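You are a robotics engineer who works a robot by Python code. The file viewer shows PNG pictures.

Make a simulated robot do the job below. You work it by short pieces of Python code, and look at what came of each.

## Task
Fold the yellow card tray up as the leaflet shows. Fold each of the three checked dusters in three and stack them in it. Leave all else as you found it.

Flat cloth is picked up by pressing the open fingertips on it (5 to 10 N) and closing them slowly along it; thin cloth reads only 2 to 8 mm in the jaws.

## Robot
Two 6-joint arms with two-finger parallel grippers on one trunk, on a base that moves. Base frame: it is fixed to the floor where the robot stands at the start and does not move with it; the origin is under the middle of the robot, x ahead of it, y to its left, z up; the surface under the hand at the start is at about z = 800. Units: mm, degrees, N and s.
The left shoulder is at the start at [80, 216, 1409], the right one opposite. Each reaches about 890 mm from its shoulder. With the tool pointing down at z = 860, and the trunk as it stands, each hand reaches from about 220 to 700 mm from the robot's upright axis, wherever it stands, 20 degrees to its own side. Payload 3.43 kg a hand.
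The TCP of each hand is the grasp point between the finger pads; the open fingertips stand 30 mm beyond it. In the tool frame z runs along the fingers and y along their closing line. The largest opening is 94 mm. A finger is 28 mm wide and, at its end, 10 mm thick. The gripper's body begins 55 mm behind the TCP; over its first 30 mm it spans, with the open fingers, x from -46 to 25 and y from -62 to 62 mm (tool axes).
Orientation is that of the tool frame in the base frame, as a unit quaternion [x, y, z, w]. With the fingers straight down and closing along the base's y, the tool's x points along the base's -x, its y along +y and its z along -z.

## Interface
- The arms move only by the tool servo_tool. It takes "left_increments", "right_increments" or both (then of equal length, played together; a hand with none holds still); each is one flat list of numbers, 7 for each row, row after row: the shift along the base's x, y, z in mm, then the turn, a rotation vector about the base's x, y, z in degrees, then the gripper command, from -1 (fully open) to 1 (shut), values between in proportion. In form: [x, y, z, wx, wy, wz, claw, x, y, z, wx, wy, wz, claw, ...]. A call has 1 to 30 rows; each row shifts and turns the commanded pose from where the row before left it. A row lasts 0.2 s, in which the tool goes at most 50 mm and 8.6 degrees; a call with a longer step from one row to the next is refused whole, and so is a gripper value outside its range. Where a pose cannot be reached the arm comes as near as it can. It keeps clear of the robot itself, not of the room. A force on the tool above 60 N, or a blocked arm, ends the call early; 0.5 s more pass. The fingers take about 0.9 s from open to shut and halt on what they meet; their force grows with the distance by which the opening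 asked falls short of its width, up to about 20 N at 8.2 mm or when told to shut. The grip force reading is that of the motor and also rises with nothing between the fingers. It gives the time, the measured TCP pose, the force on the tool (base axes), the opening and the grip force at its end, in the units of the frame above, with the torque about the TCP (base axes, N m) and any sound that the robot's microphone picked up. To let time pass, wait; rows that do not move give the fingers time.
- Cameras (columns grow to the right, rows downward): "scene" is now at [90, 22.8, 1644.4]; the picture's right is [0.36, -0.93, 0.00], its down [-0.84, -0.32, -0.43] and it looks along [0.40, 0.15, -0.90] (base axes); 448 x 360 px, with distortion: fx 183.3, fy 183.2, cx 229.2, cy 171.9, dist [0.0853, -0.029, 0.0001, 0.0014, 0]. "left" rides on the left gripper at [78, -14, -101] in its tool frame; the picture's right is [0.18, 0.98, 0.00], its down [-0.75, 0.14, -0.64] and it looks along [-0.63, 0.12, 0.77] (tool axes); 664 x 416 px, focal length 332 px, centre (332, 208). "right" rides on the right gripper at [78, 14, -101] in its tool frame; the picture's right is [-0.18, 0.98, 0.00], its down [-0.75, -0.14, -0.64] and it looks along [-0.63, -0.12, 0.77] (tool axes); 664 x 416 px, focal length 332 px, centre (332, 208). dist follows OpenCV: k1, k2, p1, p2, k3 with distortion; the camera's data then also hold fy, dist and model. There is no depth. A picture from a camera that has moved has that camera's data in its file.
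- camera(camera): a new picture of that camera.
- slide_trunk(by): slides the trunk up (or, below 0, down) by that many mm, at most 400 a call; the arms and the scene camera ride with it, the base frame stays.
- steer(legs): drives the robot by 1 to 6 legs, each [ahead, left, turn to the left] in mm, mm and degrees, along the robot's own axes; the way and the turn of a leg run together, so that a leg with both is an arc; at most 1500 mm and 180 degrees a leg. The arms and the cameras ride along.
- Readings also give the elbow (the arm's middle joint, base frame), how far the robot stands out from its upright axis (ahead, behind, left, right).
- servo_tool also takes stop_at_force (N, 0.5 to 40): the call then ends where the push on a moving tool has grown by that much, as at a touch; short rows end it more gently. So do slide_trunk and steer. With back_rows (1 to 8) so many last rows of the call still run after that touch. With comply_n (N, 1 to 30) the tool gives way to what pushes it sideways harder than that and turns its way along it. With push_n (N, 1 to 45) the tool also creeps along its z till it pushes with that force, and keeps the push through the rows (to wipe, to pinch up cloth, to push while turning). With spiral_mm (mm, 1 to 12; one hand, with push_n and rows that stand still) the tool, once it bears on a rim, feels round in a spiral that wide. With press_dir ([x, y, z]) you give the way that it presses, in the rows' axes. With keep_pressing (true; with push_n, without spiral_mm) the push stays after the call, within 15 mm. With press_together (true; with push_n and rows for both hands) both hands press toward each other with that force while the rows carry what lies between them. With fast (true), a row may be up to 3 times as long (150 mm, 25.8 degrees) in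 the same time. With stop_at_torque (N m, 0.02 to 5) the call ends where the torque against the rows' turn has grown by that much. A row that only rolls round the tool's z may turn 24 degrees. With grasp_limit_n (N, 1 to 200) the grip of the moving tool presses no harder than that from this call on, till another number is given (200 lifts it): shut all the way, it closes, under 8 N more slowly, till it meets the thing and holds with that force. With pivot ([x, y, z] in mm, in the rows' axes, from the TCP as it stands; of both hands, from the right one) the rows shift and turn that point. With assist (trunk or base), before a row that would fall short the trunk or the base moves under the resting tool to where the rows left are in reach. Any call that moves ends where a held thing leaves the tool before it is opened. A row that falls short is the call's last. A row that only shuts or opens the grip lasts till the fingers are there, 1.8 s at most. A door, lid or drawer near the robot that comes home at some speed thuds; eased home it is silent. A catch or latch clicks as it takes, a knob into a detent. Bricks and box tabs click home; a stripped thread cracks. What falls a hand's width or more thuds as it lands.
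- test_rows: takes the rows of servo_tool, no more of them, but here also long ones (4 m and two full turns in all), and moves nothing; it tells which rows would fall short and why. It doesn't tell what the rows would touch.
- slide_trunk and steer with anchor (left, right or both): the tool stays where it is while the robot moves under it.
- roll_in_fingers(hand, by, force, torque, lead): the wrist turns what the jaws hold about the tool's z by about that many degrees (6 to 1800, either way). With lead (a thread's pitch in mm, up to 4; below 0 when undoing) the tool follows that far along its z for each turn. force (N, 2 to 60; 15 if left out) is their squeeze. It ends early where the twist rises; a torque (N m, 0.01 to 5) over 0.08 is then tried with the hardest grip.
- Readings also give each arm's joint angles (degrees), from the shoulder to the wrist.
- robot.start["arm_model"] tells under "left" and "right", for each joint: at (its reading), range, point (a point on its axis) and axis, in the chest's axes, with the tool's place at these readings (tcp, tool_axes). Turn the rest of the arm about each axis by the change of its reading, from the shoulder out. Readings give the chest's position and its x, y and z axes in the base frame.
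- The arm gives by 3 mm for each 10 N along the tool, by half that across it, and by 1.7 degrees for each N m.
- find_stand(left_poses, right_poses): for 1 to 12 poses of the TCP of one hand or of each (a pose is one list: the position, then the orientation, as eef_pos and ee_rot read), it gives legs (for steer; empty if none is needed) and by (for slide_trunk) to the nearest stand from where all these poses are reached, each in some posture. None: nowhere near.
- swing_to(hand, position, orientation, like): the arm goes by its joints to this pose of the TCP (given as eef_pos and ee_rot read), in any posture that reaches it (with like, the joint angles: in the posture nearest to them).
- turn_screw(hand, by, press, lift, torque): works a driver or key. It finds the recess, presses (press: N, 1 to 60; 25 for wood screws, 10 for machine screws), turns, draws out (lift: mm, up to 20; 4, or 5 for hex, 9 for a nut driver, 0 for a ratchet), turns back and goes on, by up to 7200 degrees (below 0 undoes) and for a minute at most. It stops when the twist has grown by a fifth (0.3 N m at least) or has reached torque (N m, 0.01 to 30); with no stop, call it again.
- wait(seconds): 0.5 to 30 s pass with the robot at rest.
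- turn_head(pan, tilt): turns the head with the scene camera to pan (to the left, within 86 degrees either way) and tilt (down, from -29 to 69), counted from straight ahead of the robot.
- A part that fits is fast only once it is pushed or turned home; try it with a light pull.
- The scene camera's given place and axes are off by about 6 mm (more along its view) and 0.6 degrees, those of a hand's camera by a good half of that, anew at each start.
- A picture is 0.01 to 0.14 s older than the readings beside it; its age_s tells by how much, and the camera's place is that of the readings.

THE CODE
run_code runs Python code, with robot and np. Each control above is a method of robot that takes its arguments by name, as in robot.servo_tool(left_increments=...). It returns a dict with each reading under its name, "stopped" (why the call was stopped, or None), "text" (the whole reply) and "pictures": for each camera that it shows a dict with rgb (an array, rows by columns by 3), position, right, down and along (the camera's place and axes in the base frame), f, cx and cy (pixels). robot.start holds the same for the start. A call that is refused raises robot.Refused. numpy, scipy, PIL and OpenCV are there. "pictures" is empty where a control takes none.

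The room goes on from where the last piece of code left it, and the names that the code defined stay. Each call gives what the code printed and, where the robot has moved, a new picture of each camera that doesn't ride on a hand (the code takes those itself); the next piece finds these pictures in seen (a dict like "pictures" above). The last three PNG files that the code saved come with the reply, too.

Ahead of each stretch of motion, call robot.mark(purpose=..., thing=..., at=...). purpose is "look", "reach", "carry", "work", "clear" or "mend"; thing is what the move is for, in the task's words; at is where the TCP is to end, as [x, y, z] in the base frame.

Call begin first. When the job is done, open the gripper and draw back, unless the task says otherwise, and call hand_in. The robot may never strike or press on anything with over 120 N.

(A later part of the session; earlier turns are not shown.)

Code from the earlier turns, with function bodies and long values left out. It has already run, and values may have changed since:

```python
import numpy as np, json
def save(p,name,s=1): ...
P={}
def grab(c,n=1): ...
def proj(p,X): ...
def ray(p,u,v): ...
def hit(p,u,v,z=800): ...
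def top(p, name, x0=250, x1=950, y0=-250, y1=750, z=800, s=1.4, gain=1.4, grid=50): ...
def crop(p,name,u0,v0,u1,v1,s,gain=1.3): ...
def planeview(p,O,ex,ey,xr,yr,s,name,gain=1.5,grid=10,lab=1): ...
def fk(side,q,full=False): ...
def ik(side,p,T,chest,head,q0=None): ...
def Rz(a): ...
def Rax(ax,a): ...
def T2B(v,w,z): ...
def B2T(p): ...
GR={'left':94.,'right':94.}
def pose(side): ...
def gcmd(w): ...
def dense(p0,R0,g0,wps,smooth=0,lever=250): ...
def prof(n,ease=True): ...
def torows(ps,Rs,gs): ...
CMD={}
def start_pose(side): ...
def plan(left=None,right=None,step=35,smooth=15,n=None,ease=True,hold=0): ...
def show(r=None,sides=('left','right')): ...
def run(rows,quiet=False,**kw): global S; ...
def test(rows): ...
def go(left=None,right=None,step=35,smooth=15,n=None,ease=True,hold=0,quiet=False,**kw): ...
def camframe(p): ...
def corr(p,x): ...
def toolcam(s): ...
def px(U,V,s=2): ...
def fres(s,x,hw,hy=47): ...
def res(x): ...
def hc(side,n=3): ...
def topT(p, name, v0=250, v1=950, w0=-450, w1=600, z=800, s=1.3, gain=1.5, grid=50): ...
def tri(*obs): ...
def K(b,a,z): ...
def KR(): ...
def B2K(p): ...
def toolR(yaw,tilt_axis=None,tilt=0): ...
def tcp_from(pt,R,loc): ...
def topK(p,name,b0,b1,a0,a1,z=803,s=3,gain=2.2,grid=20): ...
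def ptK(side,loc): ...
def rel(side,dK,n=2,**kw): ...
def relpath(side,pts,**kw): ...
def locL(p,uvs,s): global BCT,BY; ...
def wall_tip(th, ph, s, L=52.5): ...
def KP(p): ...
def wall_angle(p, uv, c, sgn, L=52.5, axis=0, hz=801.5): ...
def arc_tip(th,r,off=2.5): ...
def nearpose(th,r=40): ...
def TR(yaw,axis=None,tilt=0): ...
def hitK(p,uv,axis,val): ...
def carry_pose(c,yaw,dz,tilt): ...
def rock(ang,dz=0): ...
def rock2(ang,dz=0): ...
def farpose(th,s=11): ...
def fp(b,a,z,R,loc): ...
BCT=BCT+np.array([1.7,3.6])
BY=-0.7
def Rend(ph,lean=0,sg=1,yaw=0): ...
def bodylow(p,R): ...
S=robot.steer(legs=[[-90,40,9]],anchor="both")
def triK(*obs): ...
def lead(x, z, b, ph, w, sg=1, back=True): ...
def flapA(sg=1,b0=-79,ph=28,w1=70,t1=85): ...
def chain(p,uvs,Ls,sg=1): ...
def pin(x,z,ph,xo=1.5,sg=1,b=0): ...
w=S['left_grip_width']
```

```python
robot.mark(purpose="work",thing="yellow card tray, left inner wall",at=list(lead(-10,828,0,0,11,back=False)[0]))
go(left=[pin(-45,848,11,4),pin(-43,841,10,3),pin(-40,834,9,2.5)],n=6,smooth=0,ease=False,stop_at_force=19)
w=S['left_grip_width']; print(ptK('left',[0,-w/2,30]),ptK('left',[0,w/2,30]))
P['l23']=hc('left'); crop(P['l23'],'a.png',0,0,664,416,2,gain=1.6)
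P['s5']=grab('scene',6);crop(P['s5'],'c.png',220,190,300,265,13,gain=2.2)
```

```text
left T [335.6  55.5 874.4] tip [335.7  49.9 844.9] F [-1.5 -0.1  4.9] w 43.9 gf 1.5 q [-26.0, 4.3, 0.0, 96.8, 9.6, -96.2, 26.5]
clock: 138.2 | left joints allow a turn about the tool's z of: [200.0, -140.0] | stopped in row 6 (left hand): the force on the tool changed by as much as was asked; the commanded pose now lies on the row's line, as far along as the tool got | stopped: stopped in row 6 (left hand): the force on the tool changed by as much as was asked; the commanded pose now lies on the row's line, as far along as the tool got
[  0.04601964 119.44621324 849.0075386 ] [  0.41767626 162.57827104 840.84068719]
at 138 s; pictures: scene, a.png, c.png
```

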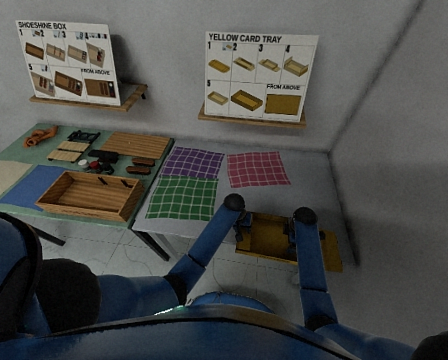

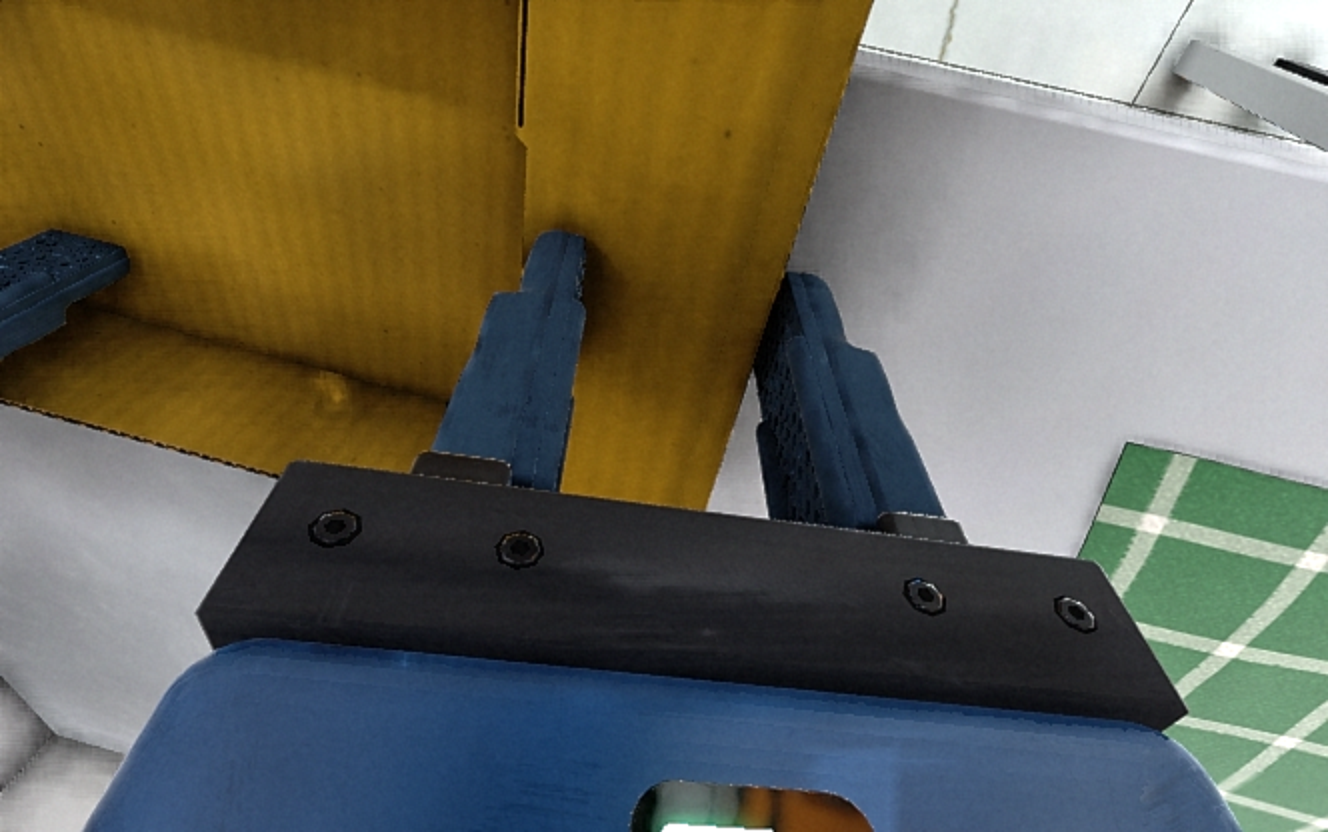

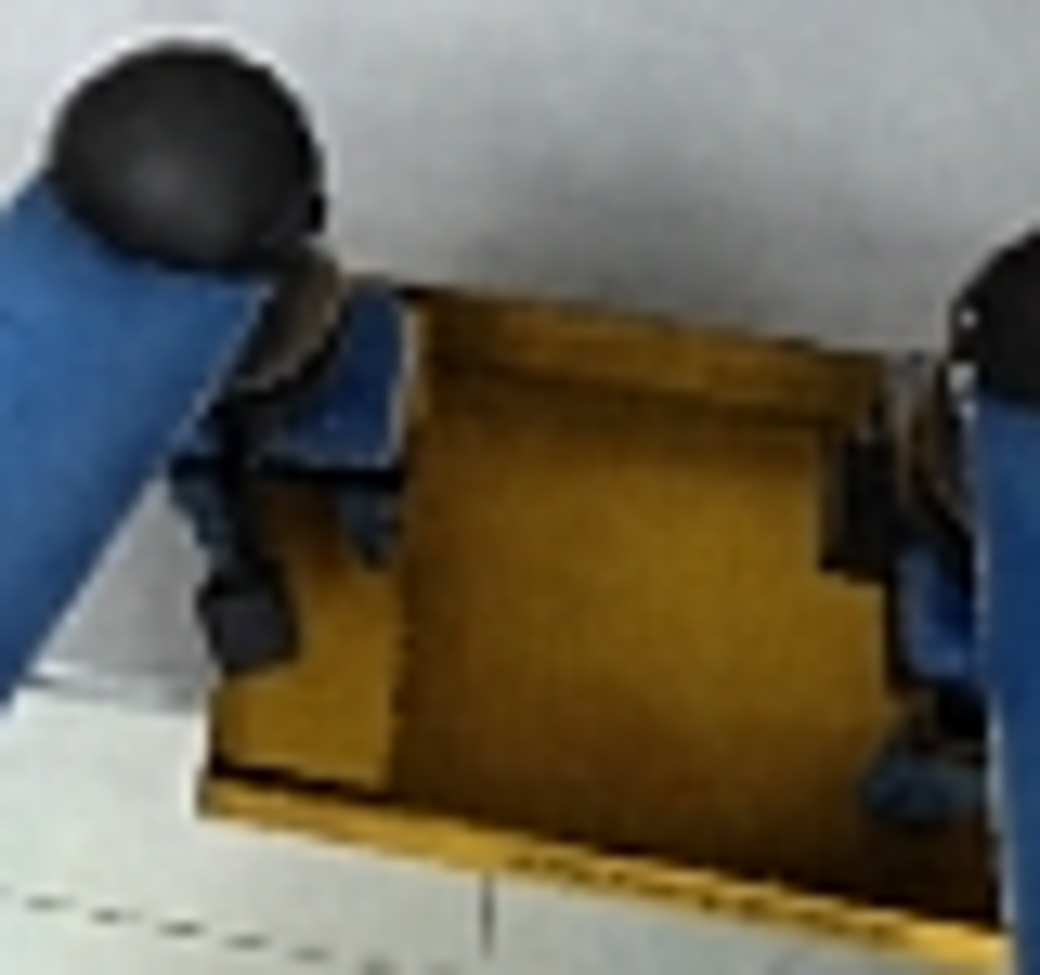

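```python
pr,Rr=pose('right'); CMD['right']=(pr-[0,0,9],Rr)
Re=toolR(90)
robot.mark(purpose="mend",thing="yellow card tray, right ears",at=list(K(0,-158,882)))
go(right=[(pr+[0,0,45],Re,90),(K(2,-120,900),Re,78),(K(0,-158,900),Re,76)],step=28,smooth=10)
CMD.clear()
P['r22']=hc('right'); crop(P['r22'],'a.png',0,0,664,416,2,gain=2)
planeview(P['r22'],K(0,0,852),-KR()[:,1],KR()[:,0],(100,220),(-110,110),4.5,'b.png',2.4,10)
```

```text
right T [ 329.7 -250.5  899.6] tip [ 329.6 -250.4  869.6] F [ 0.5 -0.2  0.7] w 77.8 gf 0.1 q [13.4, -0.6, 0.0, 107.8, 0.1, -107.4, -102.6]
clock: 140.9 | right joints allow a turn about the tool's z of: [270.0, -70.0] | stopped: None
at 141 s; pictures: scene, a.png, b.png
```

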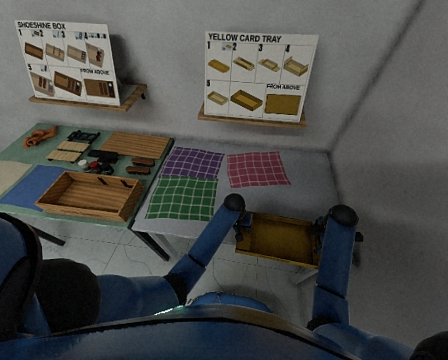

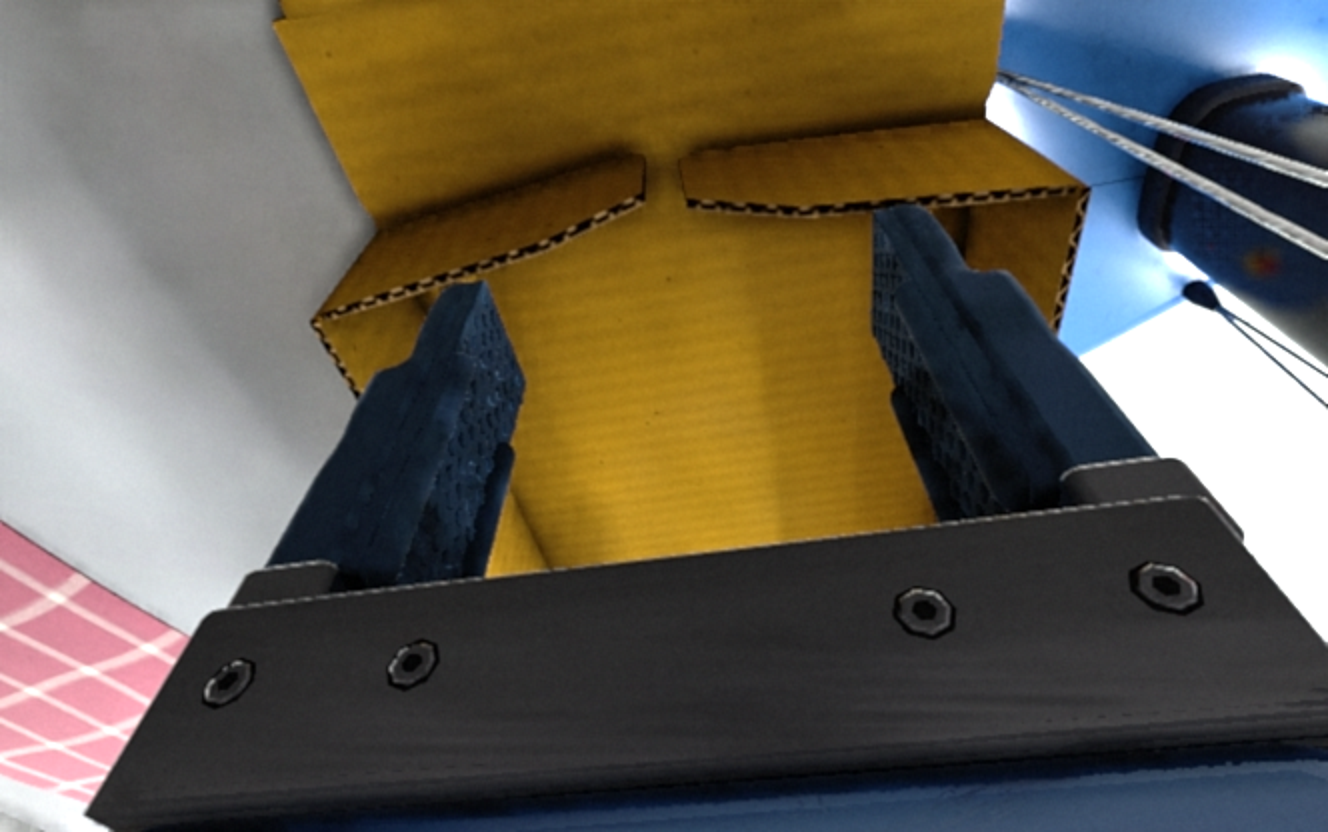

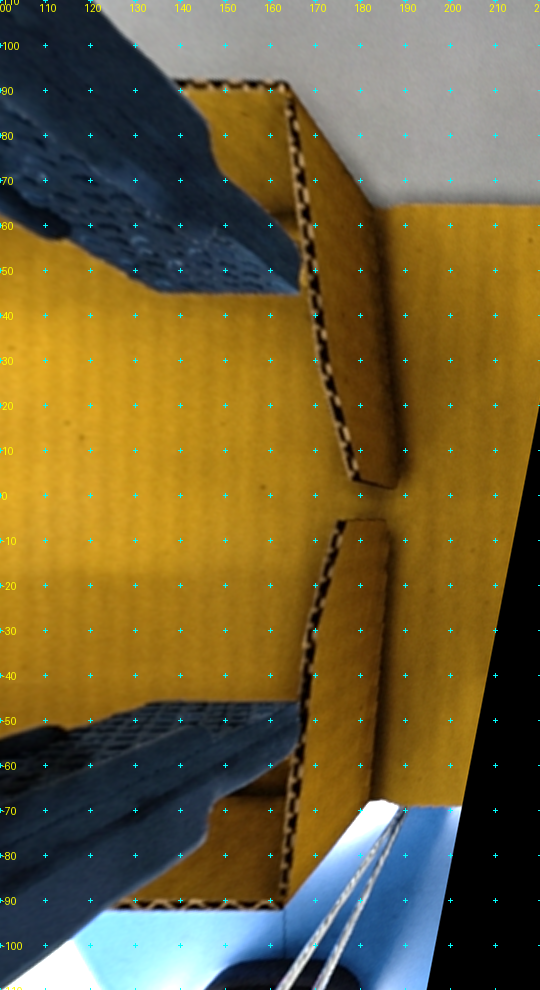

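```python
go(right=[(K(0,-168,888),Re,76)],n=2,ease=False,quiet=True)
go(right=[(K(0,-168,882),Re,76)],n=2,ease=False,hold=4,push_n=15,keep_pressing=True)
print(ptK('right',[0,0,30]))
P['r22']=hc('right'); crop(P['r22'],'a.png',0,0,664,416,1.5,gain=2)
robot.mark(purpose="mend",thing="yellow card tray, left inner wall",at=list(pose('left')[0]+[0,0,18]))
go(left=[lead(-44,860,0,14,47,back=False),lead(-40,872,0,22,47,back=False)],n=4,smooth=0,ease=False,hold=2)
w=S['left_grip_width']; print(ptK('left',[0,-w/2,30]),ptK('left',[0,w/2,30])); show(sides=['right'])
P['l23']=hc('left'); crop(P['l23'],'b.png',0,0,664,416,1.5,gain=1.6)
P['s5']=grab('scene',6);crop(P['s5'],'c.png',220,190,300,265,13,gain=2.2)
```

```text
right T [ 332.5 -258.9  878. ] tip [ 332.6 -259.1  848. ] F [ 0.6 -1.3 14.8] w 76.0 gf 0.1 q [14.5, -0.7, 0.0, 103.8, -0.3, -102.8, -104.2]
clock: 143.0 | right joints allow a turn about the tool's z of: [270.0, -60.0] | stopped: None
[   1.00011625 -167.98417731  848.0009603 ]
left T [334.1  66.9 890.2] tip [333.8  55.8 862.3] F [ 0.2 -0.3  1.4] w 46.4 gf 0.1 q [-19.1, 1.3, 0.0, 101.3, 20.7, -95.4, 21.7]
clock: 145.0 | left joints allow a turn about the tool's z of: [190.0, -150.0] | stopped: None
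[ -1.69544967 125.3080703  870.90317732] [ -1.73171984 168.42053959 853.74877041]
right T [ 332.5 -259.   878. ] tip [ 332.6 -259.2  848. ] F [ 1.1 -1.6 14.2] w 76.0 gf 0.1 q [14.5, -0.7, 0.0, 103.8, -0.3, -102.8, -104.2]
clock: 145.0 | left joints allow a turn about the tool's z of: [190.0, -150.0] | stopped: None
at 145 s; pictures: scene, a.png, b.png, c.png
```

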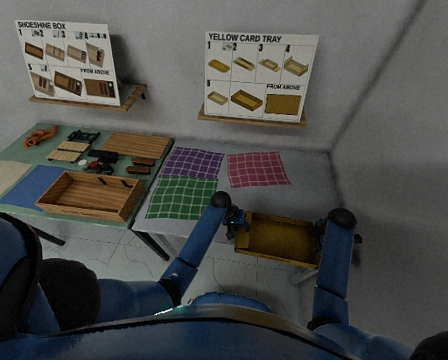

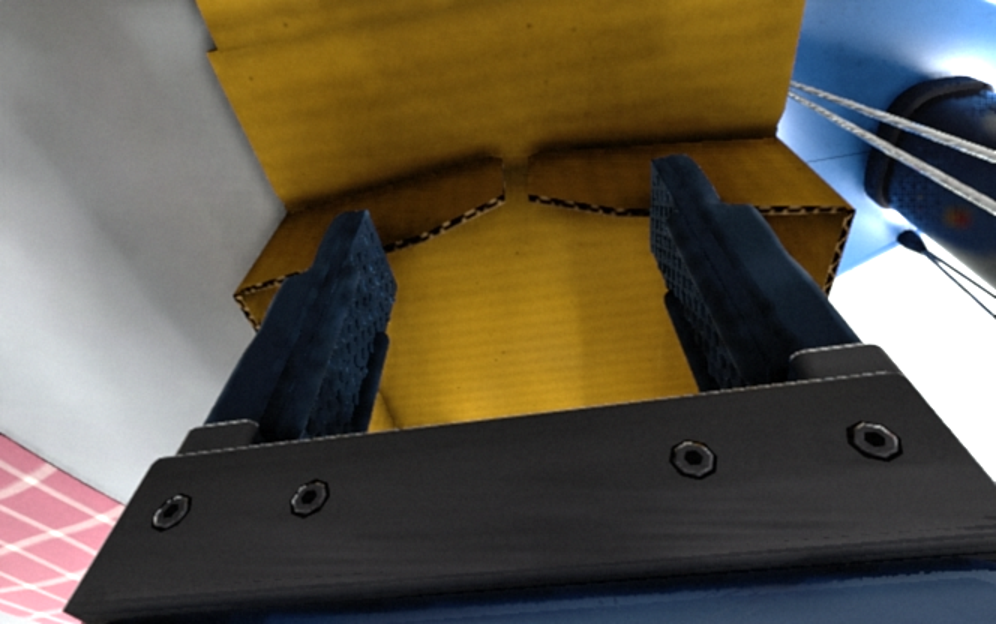

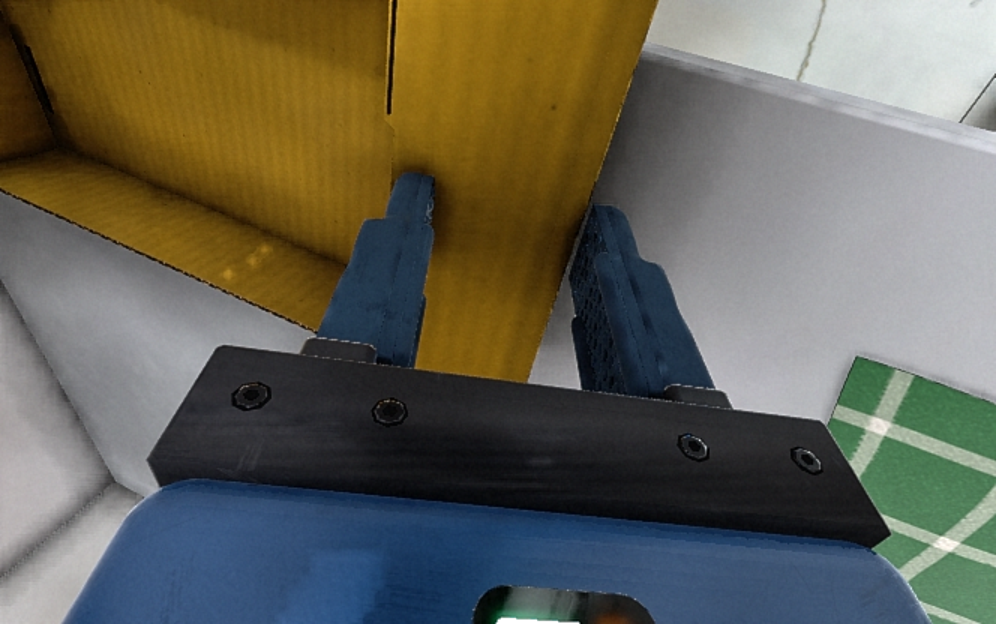

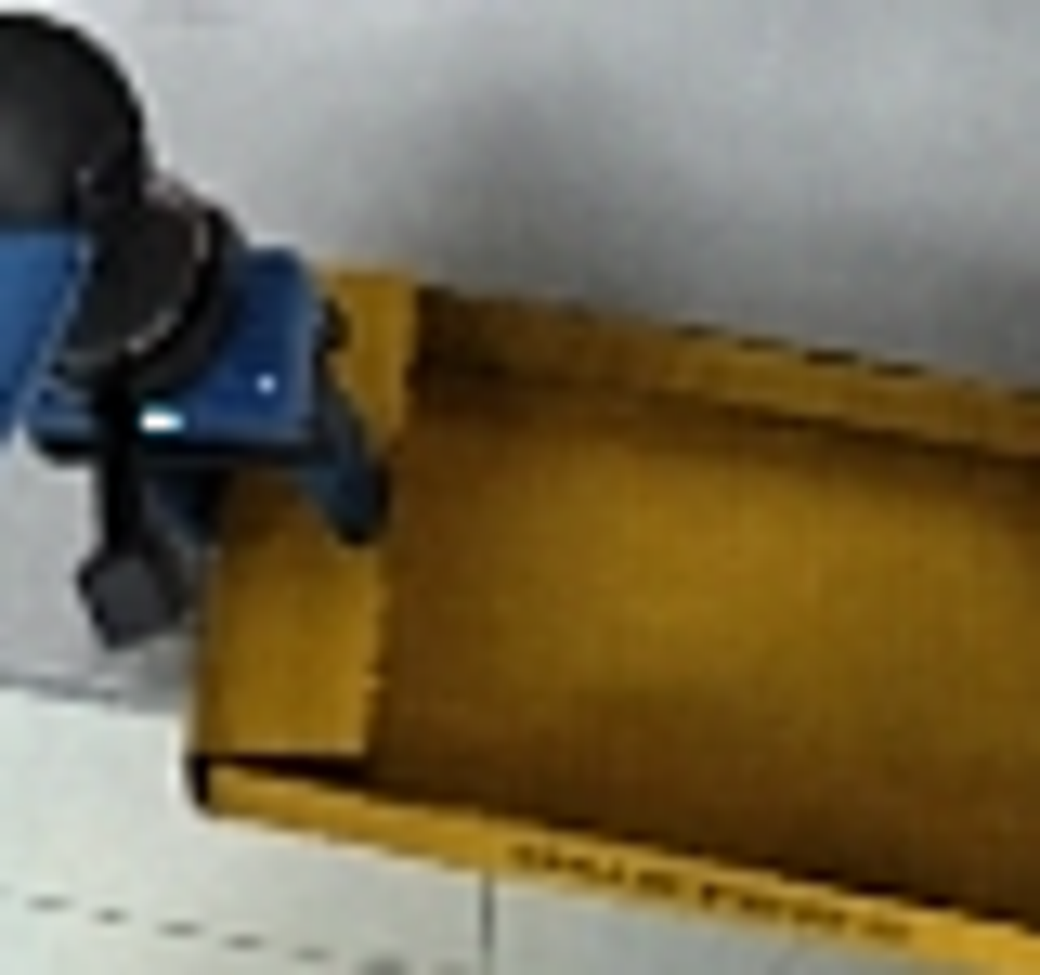

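```python
robot.mark(purpose="work",thing="yellow card tray, left inner wall",at=list(lead(-10,828,0,0,11,back=False)[0]))
go(left=[pin(-42,857,16,3),pin(-41,846,13,2.5),pin(-36,836,10,2),pin(-31,831,8,2)],n=10,smooth=0,ease=False,stop_at_force=18)
w=S['left_grip_width']; print(ptK('left',[0,-w/2,30]),ptK('left',[0,w/2,30]))
P['l23']=hc('left'); crop(P['l23'],'a.png',0,0,664,416,2,gain=1.6)
P['s5']=grab('scene',6);crop(P['s5'],'c.png',220,190,300,265,13,gain=2.2)
```

```text
left T [336.5  61.1 859.2] tip [336.4  56.8 829.5] F [ 0.4 -3.   2.2] w 34.2 gf 1.2 q [-26.3, 4.3, 0.0, 94.3, 7.6, -95.1, 26.4]
clock: 147.5 | left joints allow a turn about the tool's z of: [190.0, -140.0] | stopped: None
[  0.84612041 130.9941441  831.97422625] [  0.99438097 164.83757178 827.05077   ]
at 147 s; pictures: scene, a.png, c.png
```

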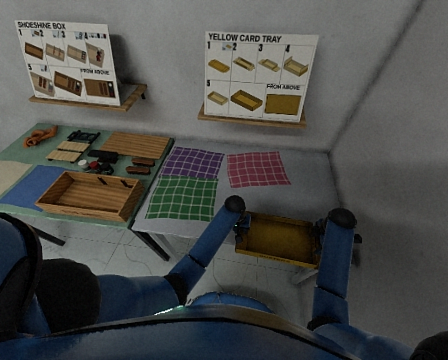

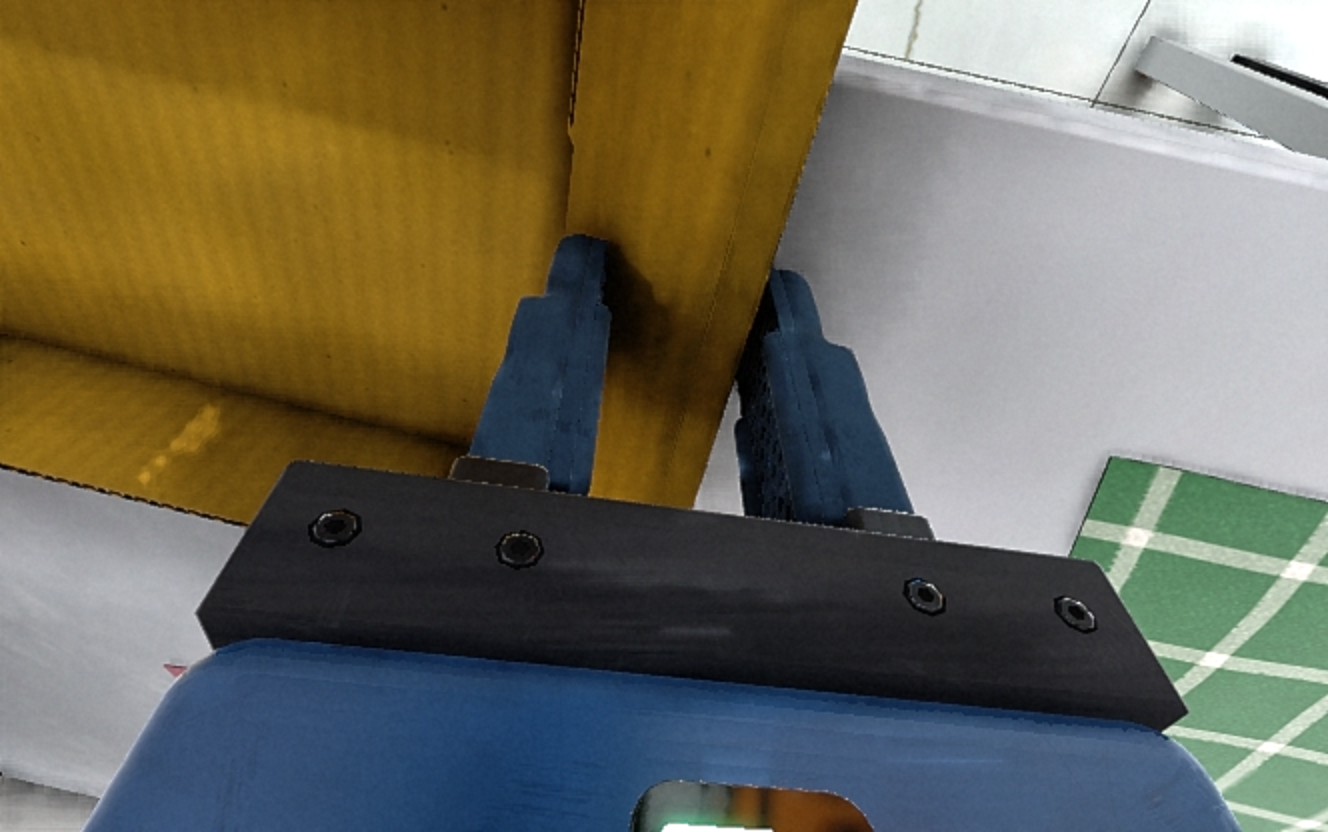

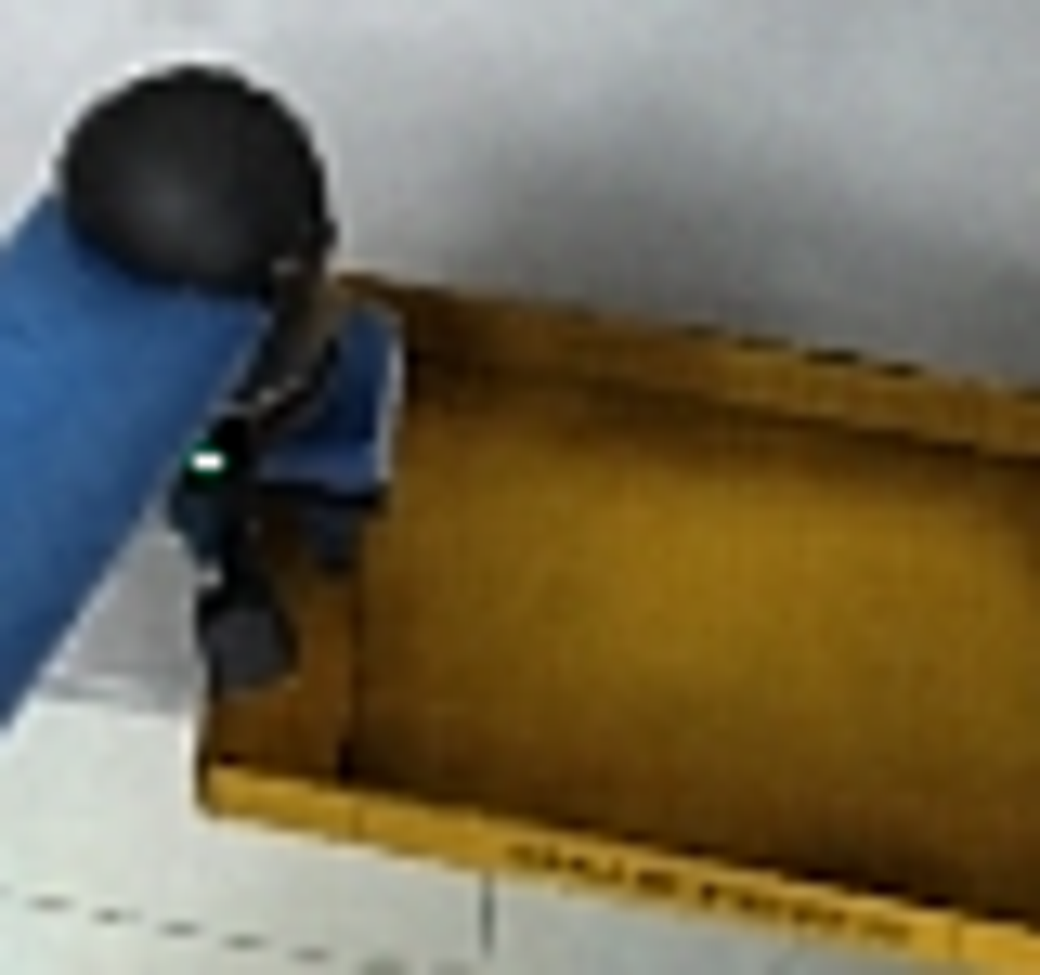

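```python
go(left=[pin(-23,828,5,2),pin(-15,827,2,2),(K(0,160,857),Rend(0),12)],n=6,smooth=0,ease=False,hold=1)
print(S['text'].split('\n')[-3:])
go(left=[(pose('left')[0],None,0)],n=1)
w=S['left_grip_width']; print(ptK('left',[0,-w/2,30]),ptK('left',[0,w/2,30]))
P['l24']=hc('left'); crop(P['l24'],'a.png',0,0,664,416,2,gain=1.8)
P['s5']=grab('scene',6);crop(P['s5'],'c.png',220,190,300,265,13,gain=2.2)
```

```text
left T [335.4  66.4 857.4] tip [335.5  65.7 827.4] F [-0.7 -9.9  0.8] w 20.9 gf 19.7 q [-28.9, 5.5, 0.0, 93.0, 1.3, -97.7, 28.4]
clock: 148.9 | left joints allow a turn about the tool's z of: [200.0, -140.0] | stopped: None
['chest position: [-93.7, 31.8, 1409.2]', 'chest axes: [[0.9881, 0.1539, 0.0009], [-0.1539, 0.9881, 0.0], [-0.0009, -0.0001, 1.0]]', 'head pan, tilt: [9.0, 52.0]']
left T [335.6  66.7 856.9] tip [335.6  65.9 826.9] F [-1.2 -9.8  1.1] w 20.9 gf 19.4 q [-28.8, 5.5, 0.0, 92.9, 1.3, -97.6, 28.3]
clock: 149.3 | left joints allow a turn about the tool's z of: [200.0, -140.0] | stopped: None
[ -0.02454591 146.60457301 827.18445372] [  0.03193165 167.49730769 826.63632242]
at 149 s; pictures: scene, a.png, c.png
```

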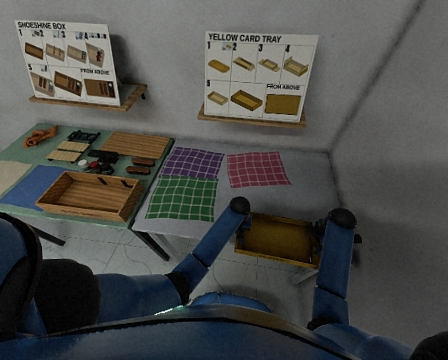

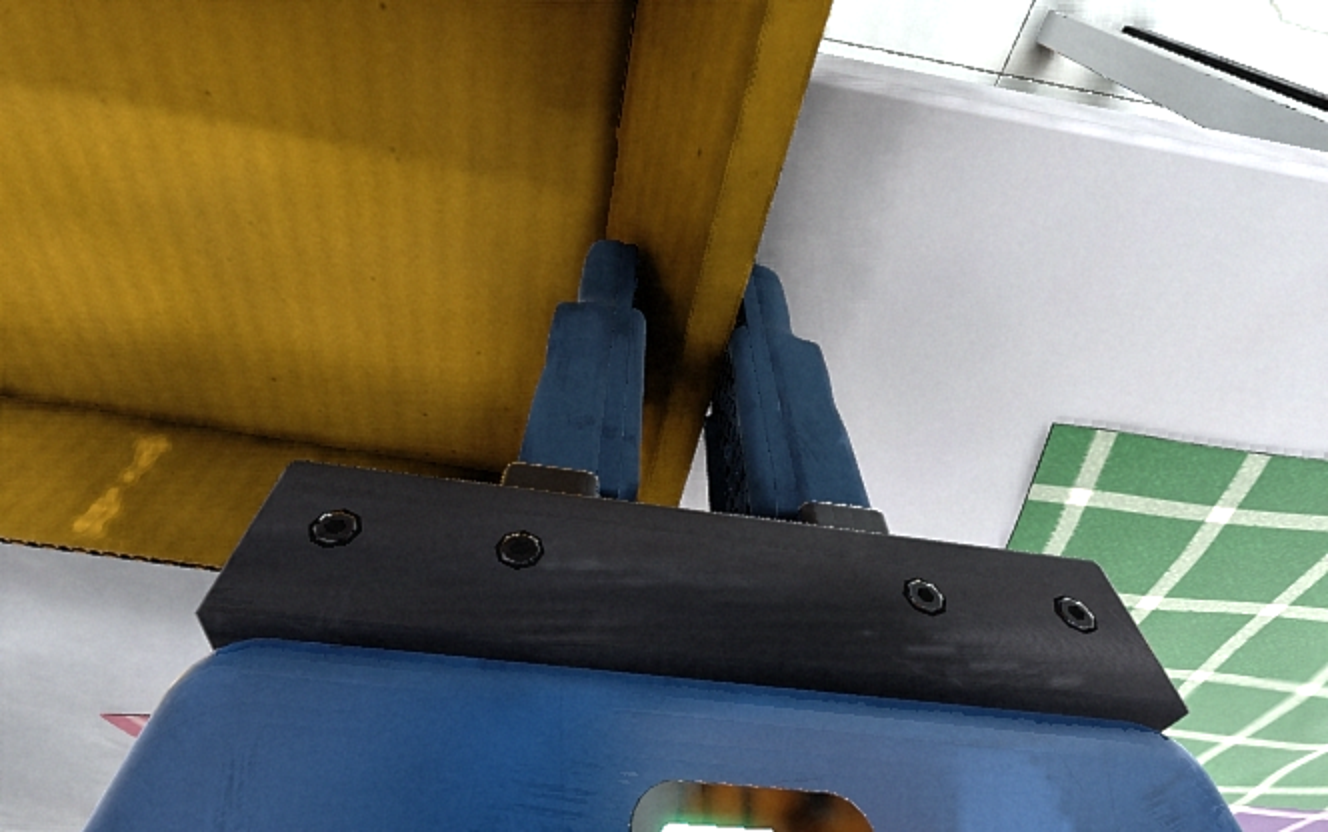

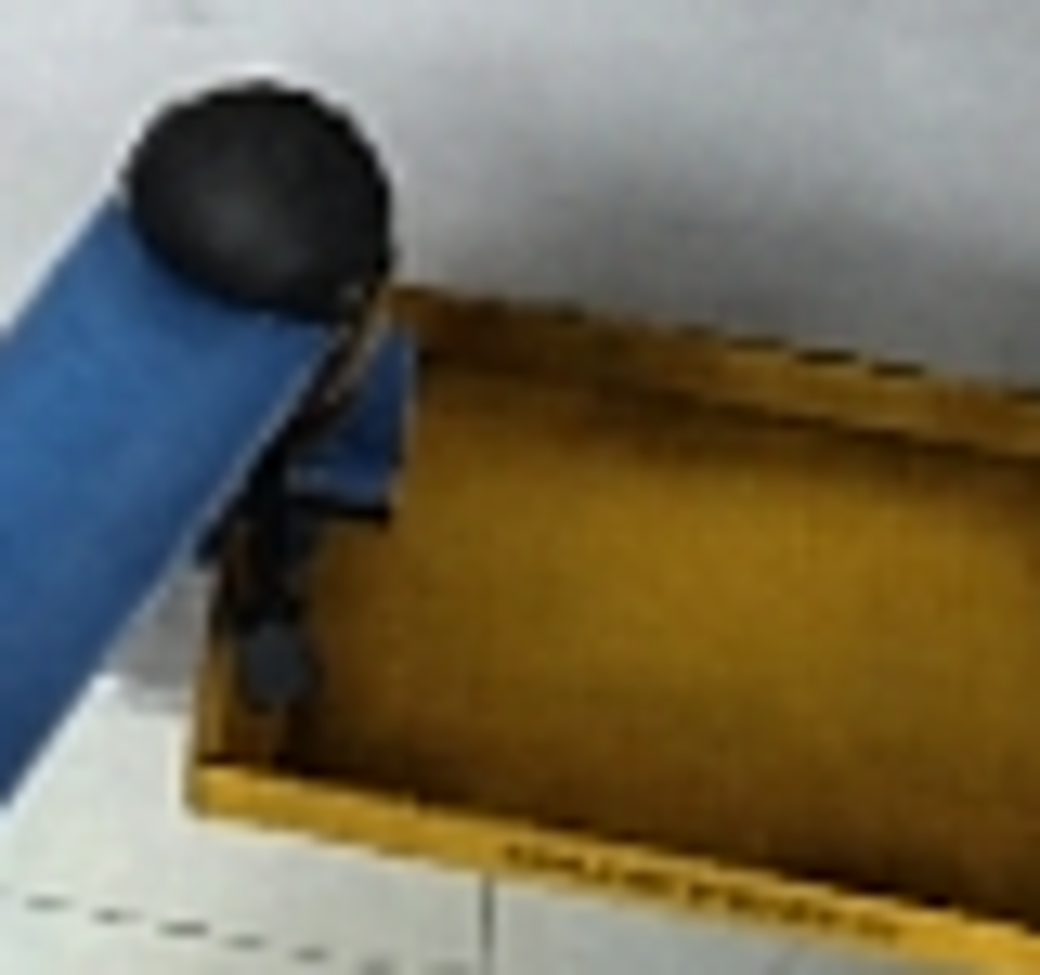

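```python
p=P['l24']; print(B2K(p['position']))
for uv in [(634,5),(620,125),(607,235)]: print('foot',hitK(p,px(*uv),2,806))
for uv in [(765,10),(725,190),(685,360)]: print('B',hitK(p,px(*uv),2,856))
for uv in [(830,5),(770,205),(712,390)]: print('A',hitK(p,px(*uv),2,854))
crop(p,'a.png',280,0,440,150,7,gain=2.6)
show()
P['r22']=hc('right'); crop(P['r22'],'b.png',0,0,664,416,1.5,gain=2)
```

```text
[-80.14240382 144.08518661 963.28245908]
foot [-55.2 137.1 806. ]
foot [-31.5 137.4 806. ]
foot [ -4.5 137.8 806. ]
B [-65.9 157.3 856. ]
B [-40.1 157.9 856. ]
B [ -5.4 158.1 856. ]
A [-67.8 166.4 854. ]
A [-38.3 166.2 854. ]
A [  2.3 165.4 854. ]
left T [335.6  66.7 856.9] tip [335.6  65.9 826.9] F [-1.2 -9.8  1.1] w 20.9 gf 19.4 q [-28.8, 5.5, 0.0, 92.9, 1.3, -97.6, 28.3]
right T [ 332.1 -258.5  877.9] tip [ 332.3 -258.6  847.9] F [ 1.5  0.7 15.8] w 77.0 gf 0.0 q [14.5, -0.7, 0.0, 103.8, -0.1, -102.9, -104.1]
clock: 149.3 | left joints allow a turn about the tool's z of: [200.0, -140.0] | stopped: None
at 149 s; pictures: a.png, b.png
```

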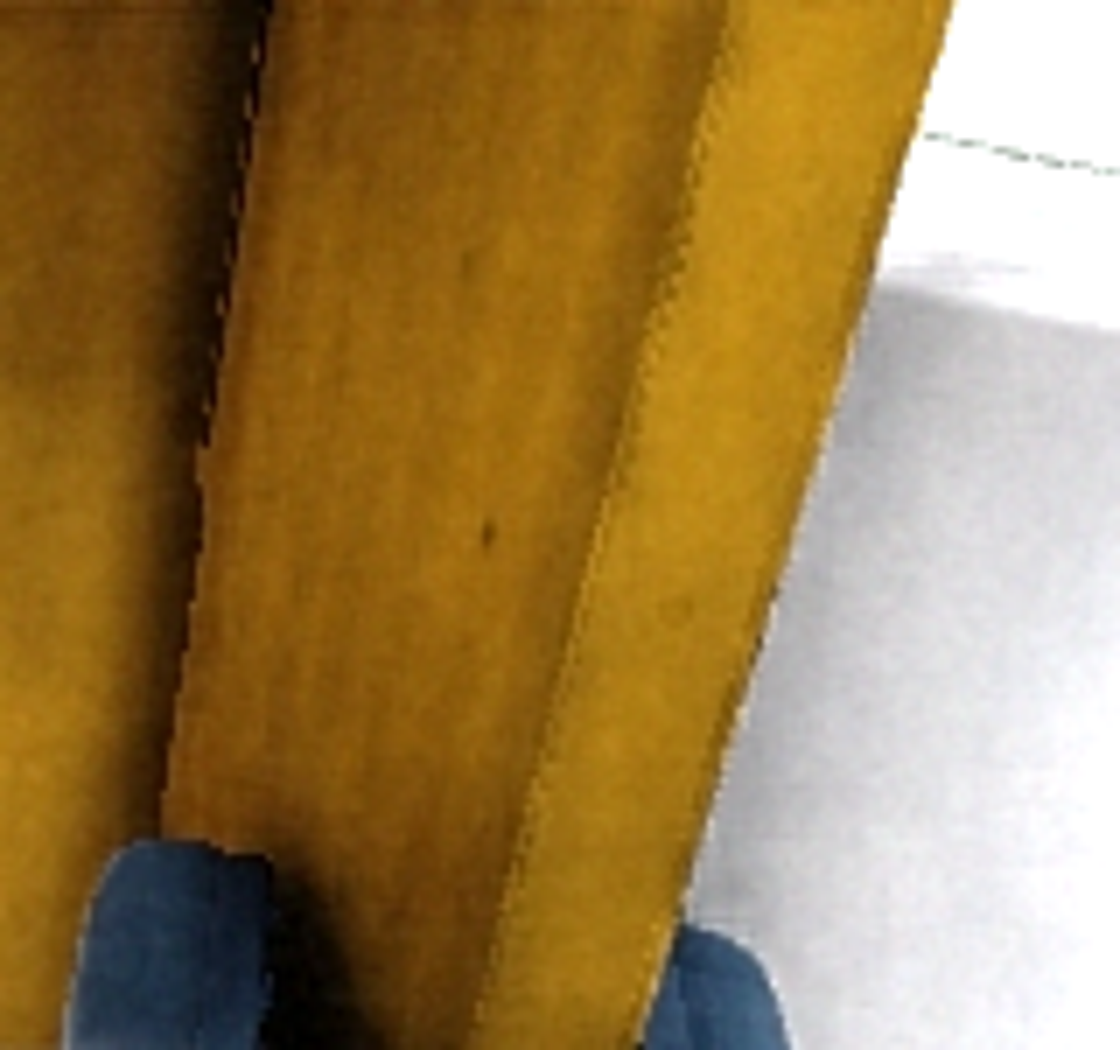

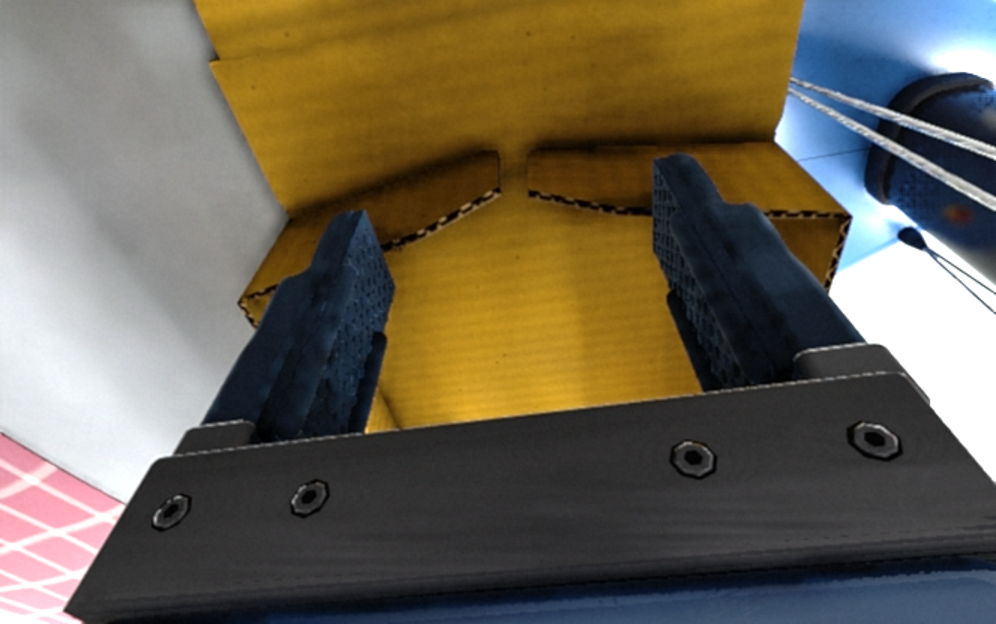

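```python
BCT=BCT+Rz(BY)[:2,:2]@np.array([0,1.5])
pl,Rl=pose('left'); CMD['left']=(pl+KR()@np.array([0,3,0]),Rl)
go(left=[(K(0,151,852),Rend(0),30),(K(0,150.5,841),Rend(0),32)],n=4,smooth=0,ease=False,hold=1)
CMD.clear()
w=S['left_grip_width']; print(ptK('left',[0,-w/2,30]),ptK('left',[0,w/2,30]))
go(left=[(K(0,155,841),Rend(-1),22),(K(0,160,843),Rend(-2),0)],n=5,smooth=0,ease=False,hold=2)
w=S['left_grip_width']; print(ptK('left',[0,-w/2,30]),ptK('left',[0,w/2,30]))
P['l25']=hc('left'); crop(P['l25'],'a.png',0,0,664,416,2,gain=1.8)
```

```text
left T [335.   61.7 840.5] tip [334.9  62.4 810.5] F [-1.5 -1.4  3.2] w 32.9 gf 1.9 q [-30.9, 6.7, 0.0, 88.4, -1.2, -96.0, 30.7]
clock: 150.5 | left joints allow a turn about the tool's z of: [200.0, -140.0] | stopped: None
[ -0.51534305 135.54437508 810.11023132] [ -0.82020271 168.43329997 810.90752715]
left T [335.6  69.4 842.7] tip [335.7  70.3 812.7] F [-1.  -3.9 -0.2] w 13.9 gf 19.3 q [-30.1, 6.1, 0.0, 89.5, -1.7, -96.5, 29.0]
clock: 152.5 | left joints allow a turn about the tool's z of: [200.0, -140.0] | stopped: None
[ -0.03946517 152.97962421 812.49345473] [  0.02493244 166.87238716 812.93729094]
at 153 s; pictures: scene, a.png
```

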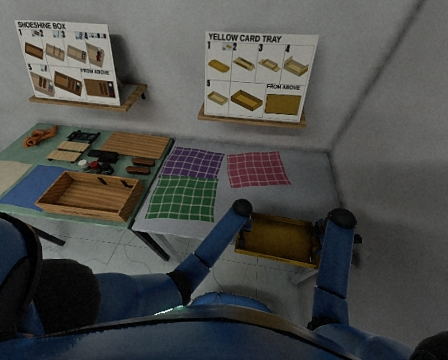

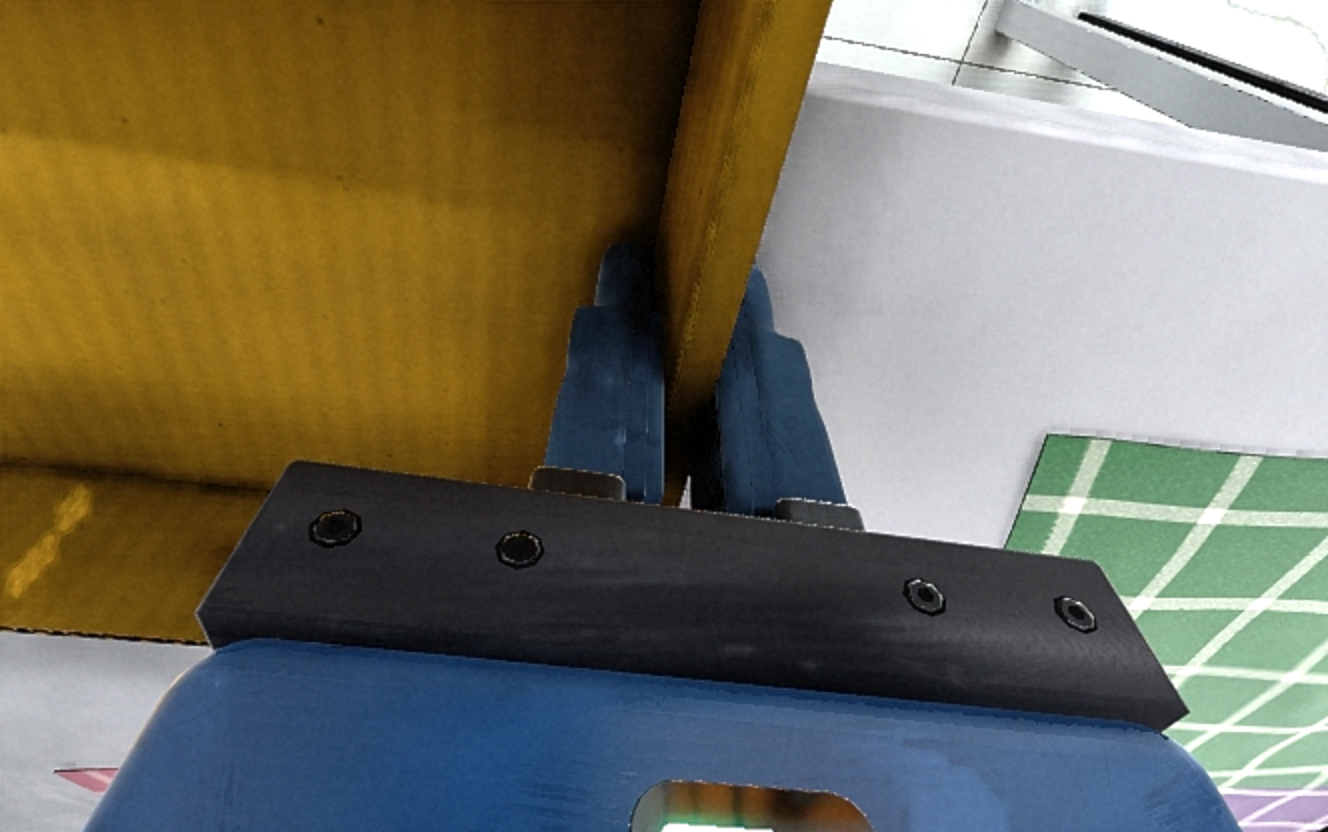

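```python
go(left=[(K(0,162.5,843),Rend(-6.5),0)],n=3,smooth=0,ease=False,hold=1)
w=S['left_grip_width']; print(ptK('left',[0,-w/2,30]),ptK('left',[0,w/2,30]))
relpath('left',[[0,0,0],[0,0,-2.5],[0,0,-5],[0,0,-5]])
w=S['left_grip_width']; print(ptK('left',[0,-w/2,30]),ptK('left',[0,w/2,30]))
P['l25']=hc('left'); crop(P['l25'],'a.png',0,0,664,416,2,gain=1.8);crop(P['l25'],'b.png',280,0,440,150,7,gain=3)
```

```text
left T [336.2  70.5 843.5] tip [336.2  73.5 813.7] F [-2.  -7.6  0.9] w 14.4 gf 19.9 q [-31.6, 7.3, 0.0, 88.1, -4.9, -98.3, 30.2]
clock: 153.6 | left joints allow a turn about the tool's z of: [200.0, -140.0] | stopped: None
[  0.5136411  155.93624941 812.93010547] [  0.54911818 170.26392406 814.37110526]
left T [336.3  70.8 841.1] tip [336.4  73.7 811.2] F [-0.6 -6.2  5.1] w 14.6 gf 19.6 q [-31.5, 7.3, 0.0, 87.5, -4.9, -97.8, 30.2]
clock: 154.5 | left joints allow a turn about the tool's z of: [200.0, -140.0] | stopped: None
[  0.65118177 156.05824896 810.52864727] [  0.68727718 170.58780168 811.96070696]
at 155 s; pictures: scene, a.png, b.png
```

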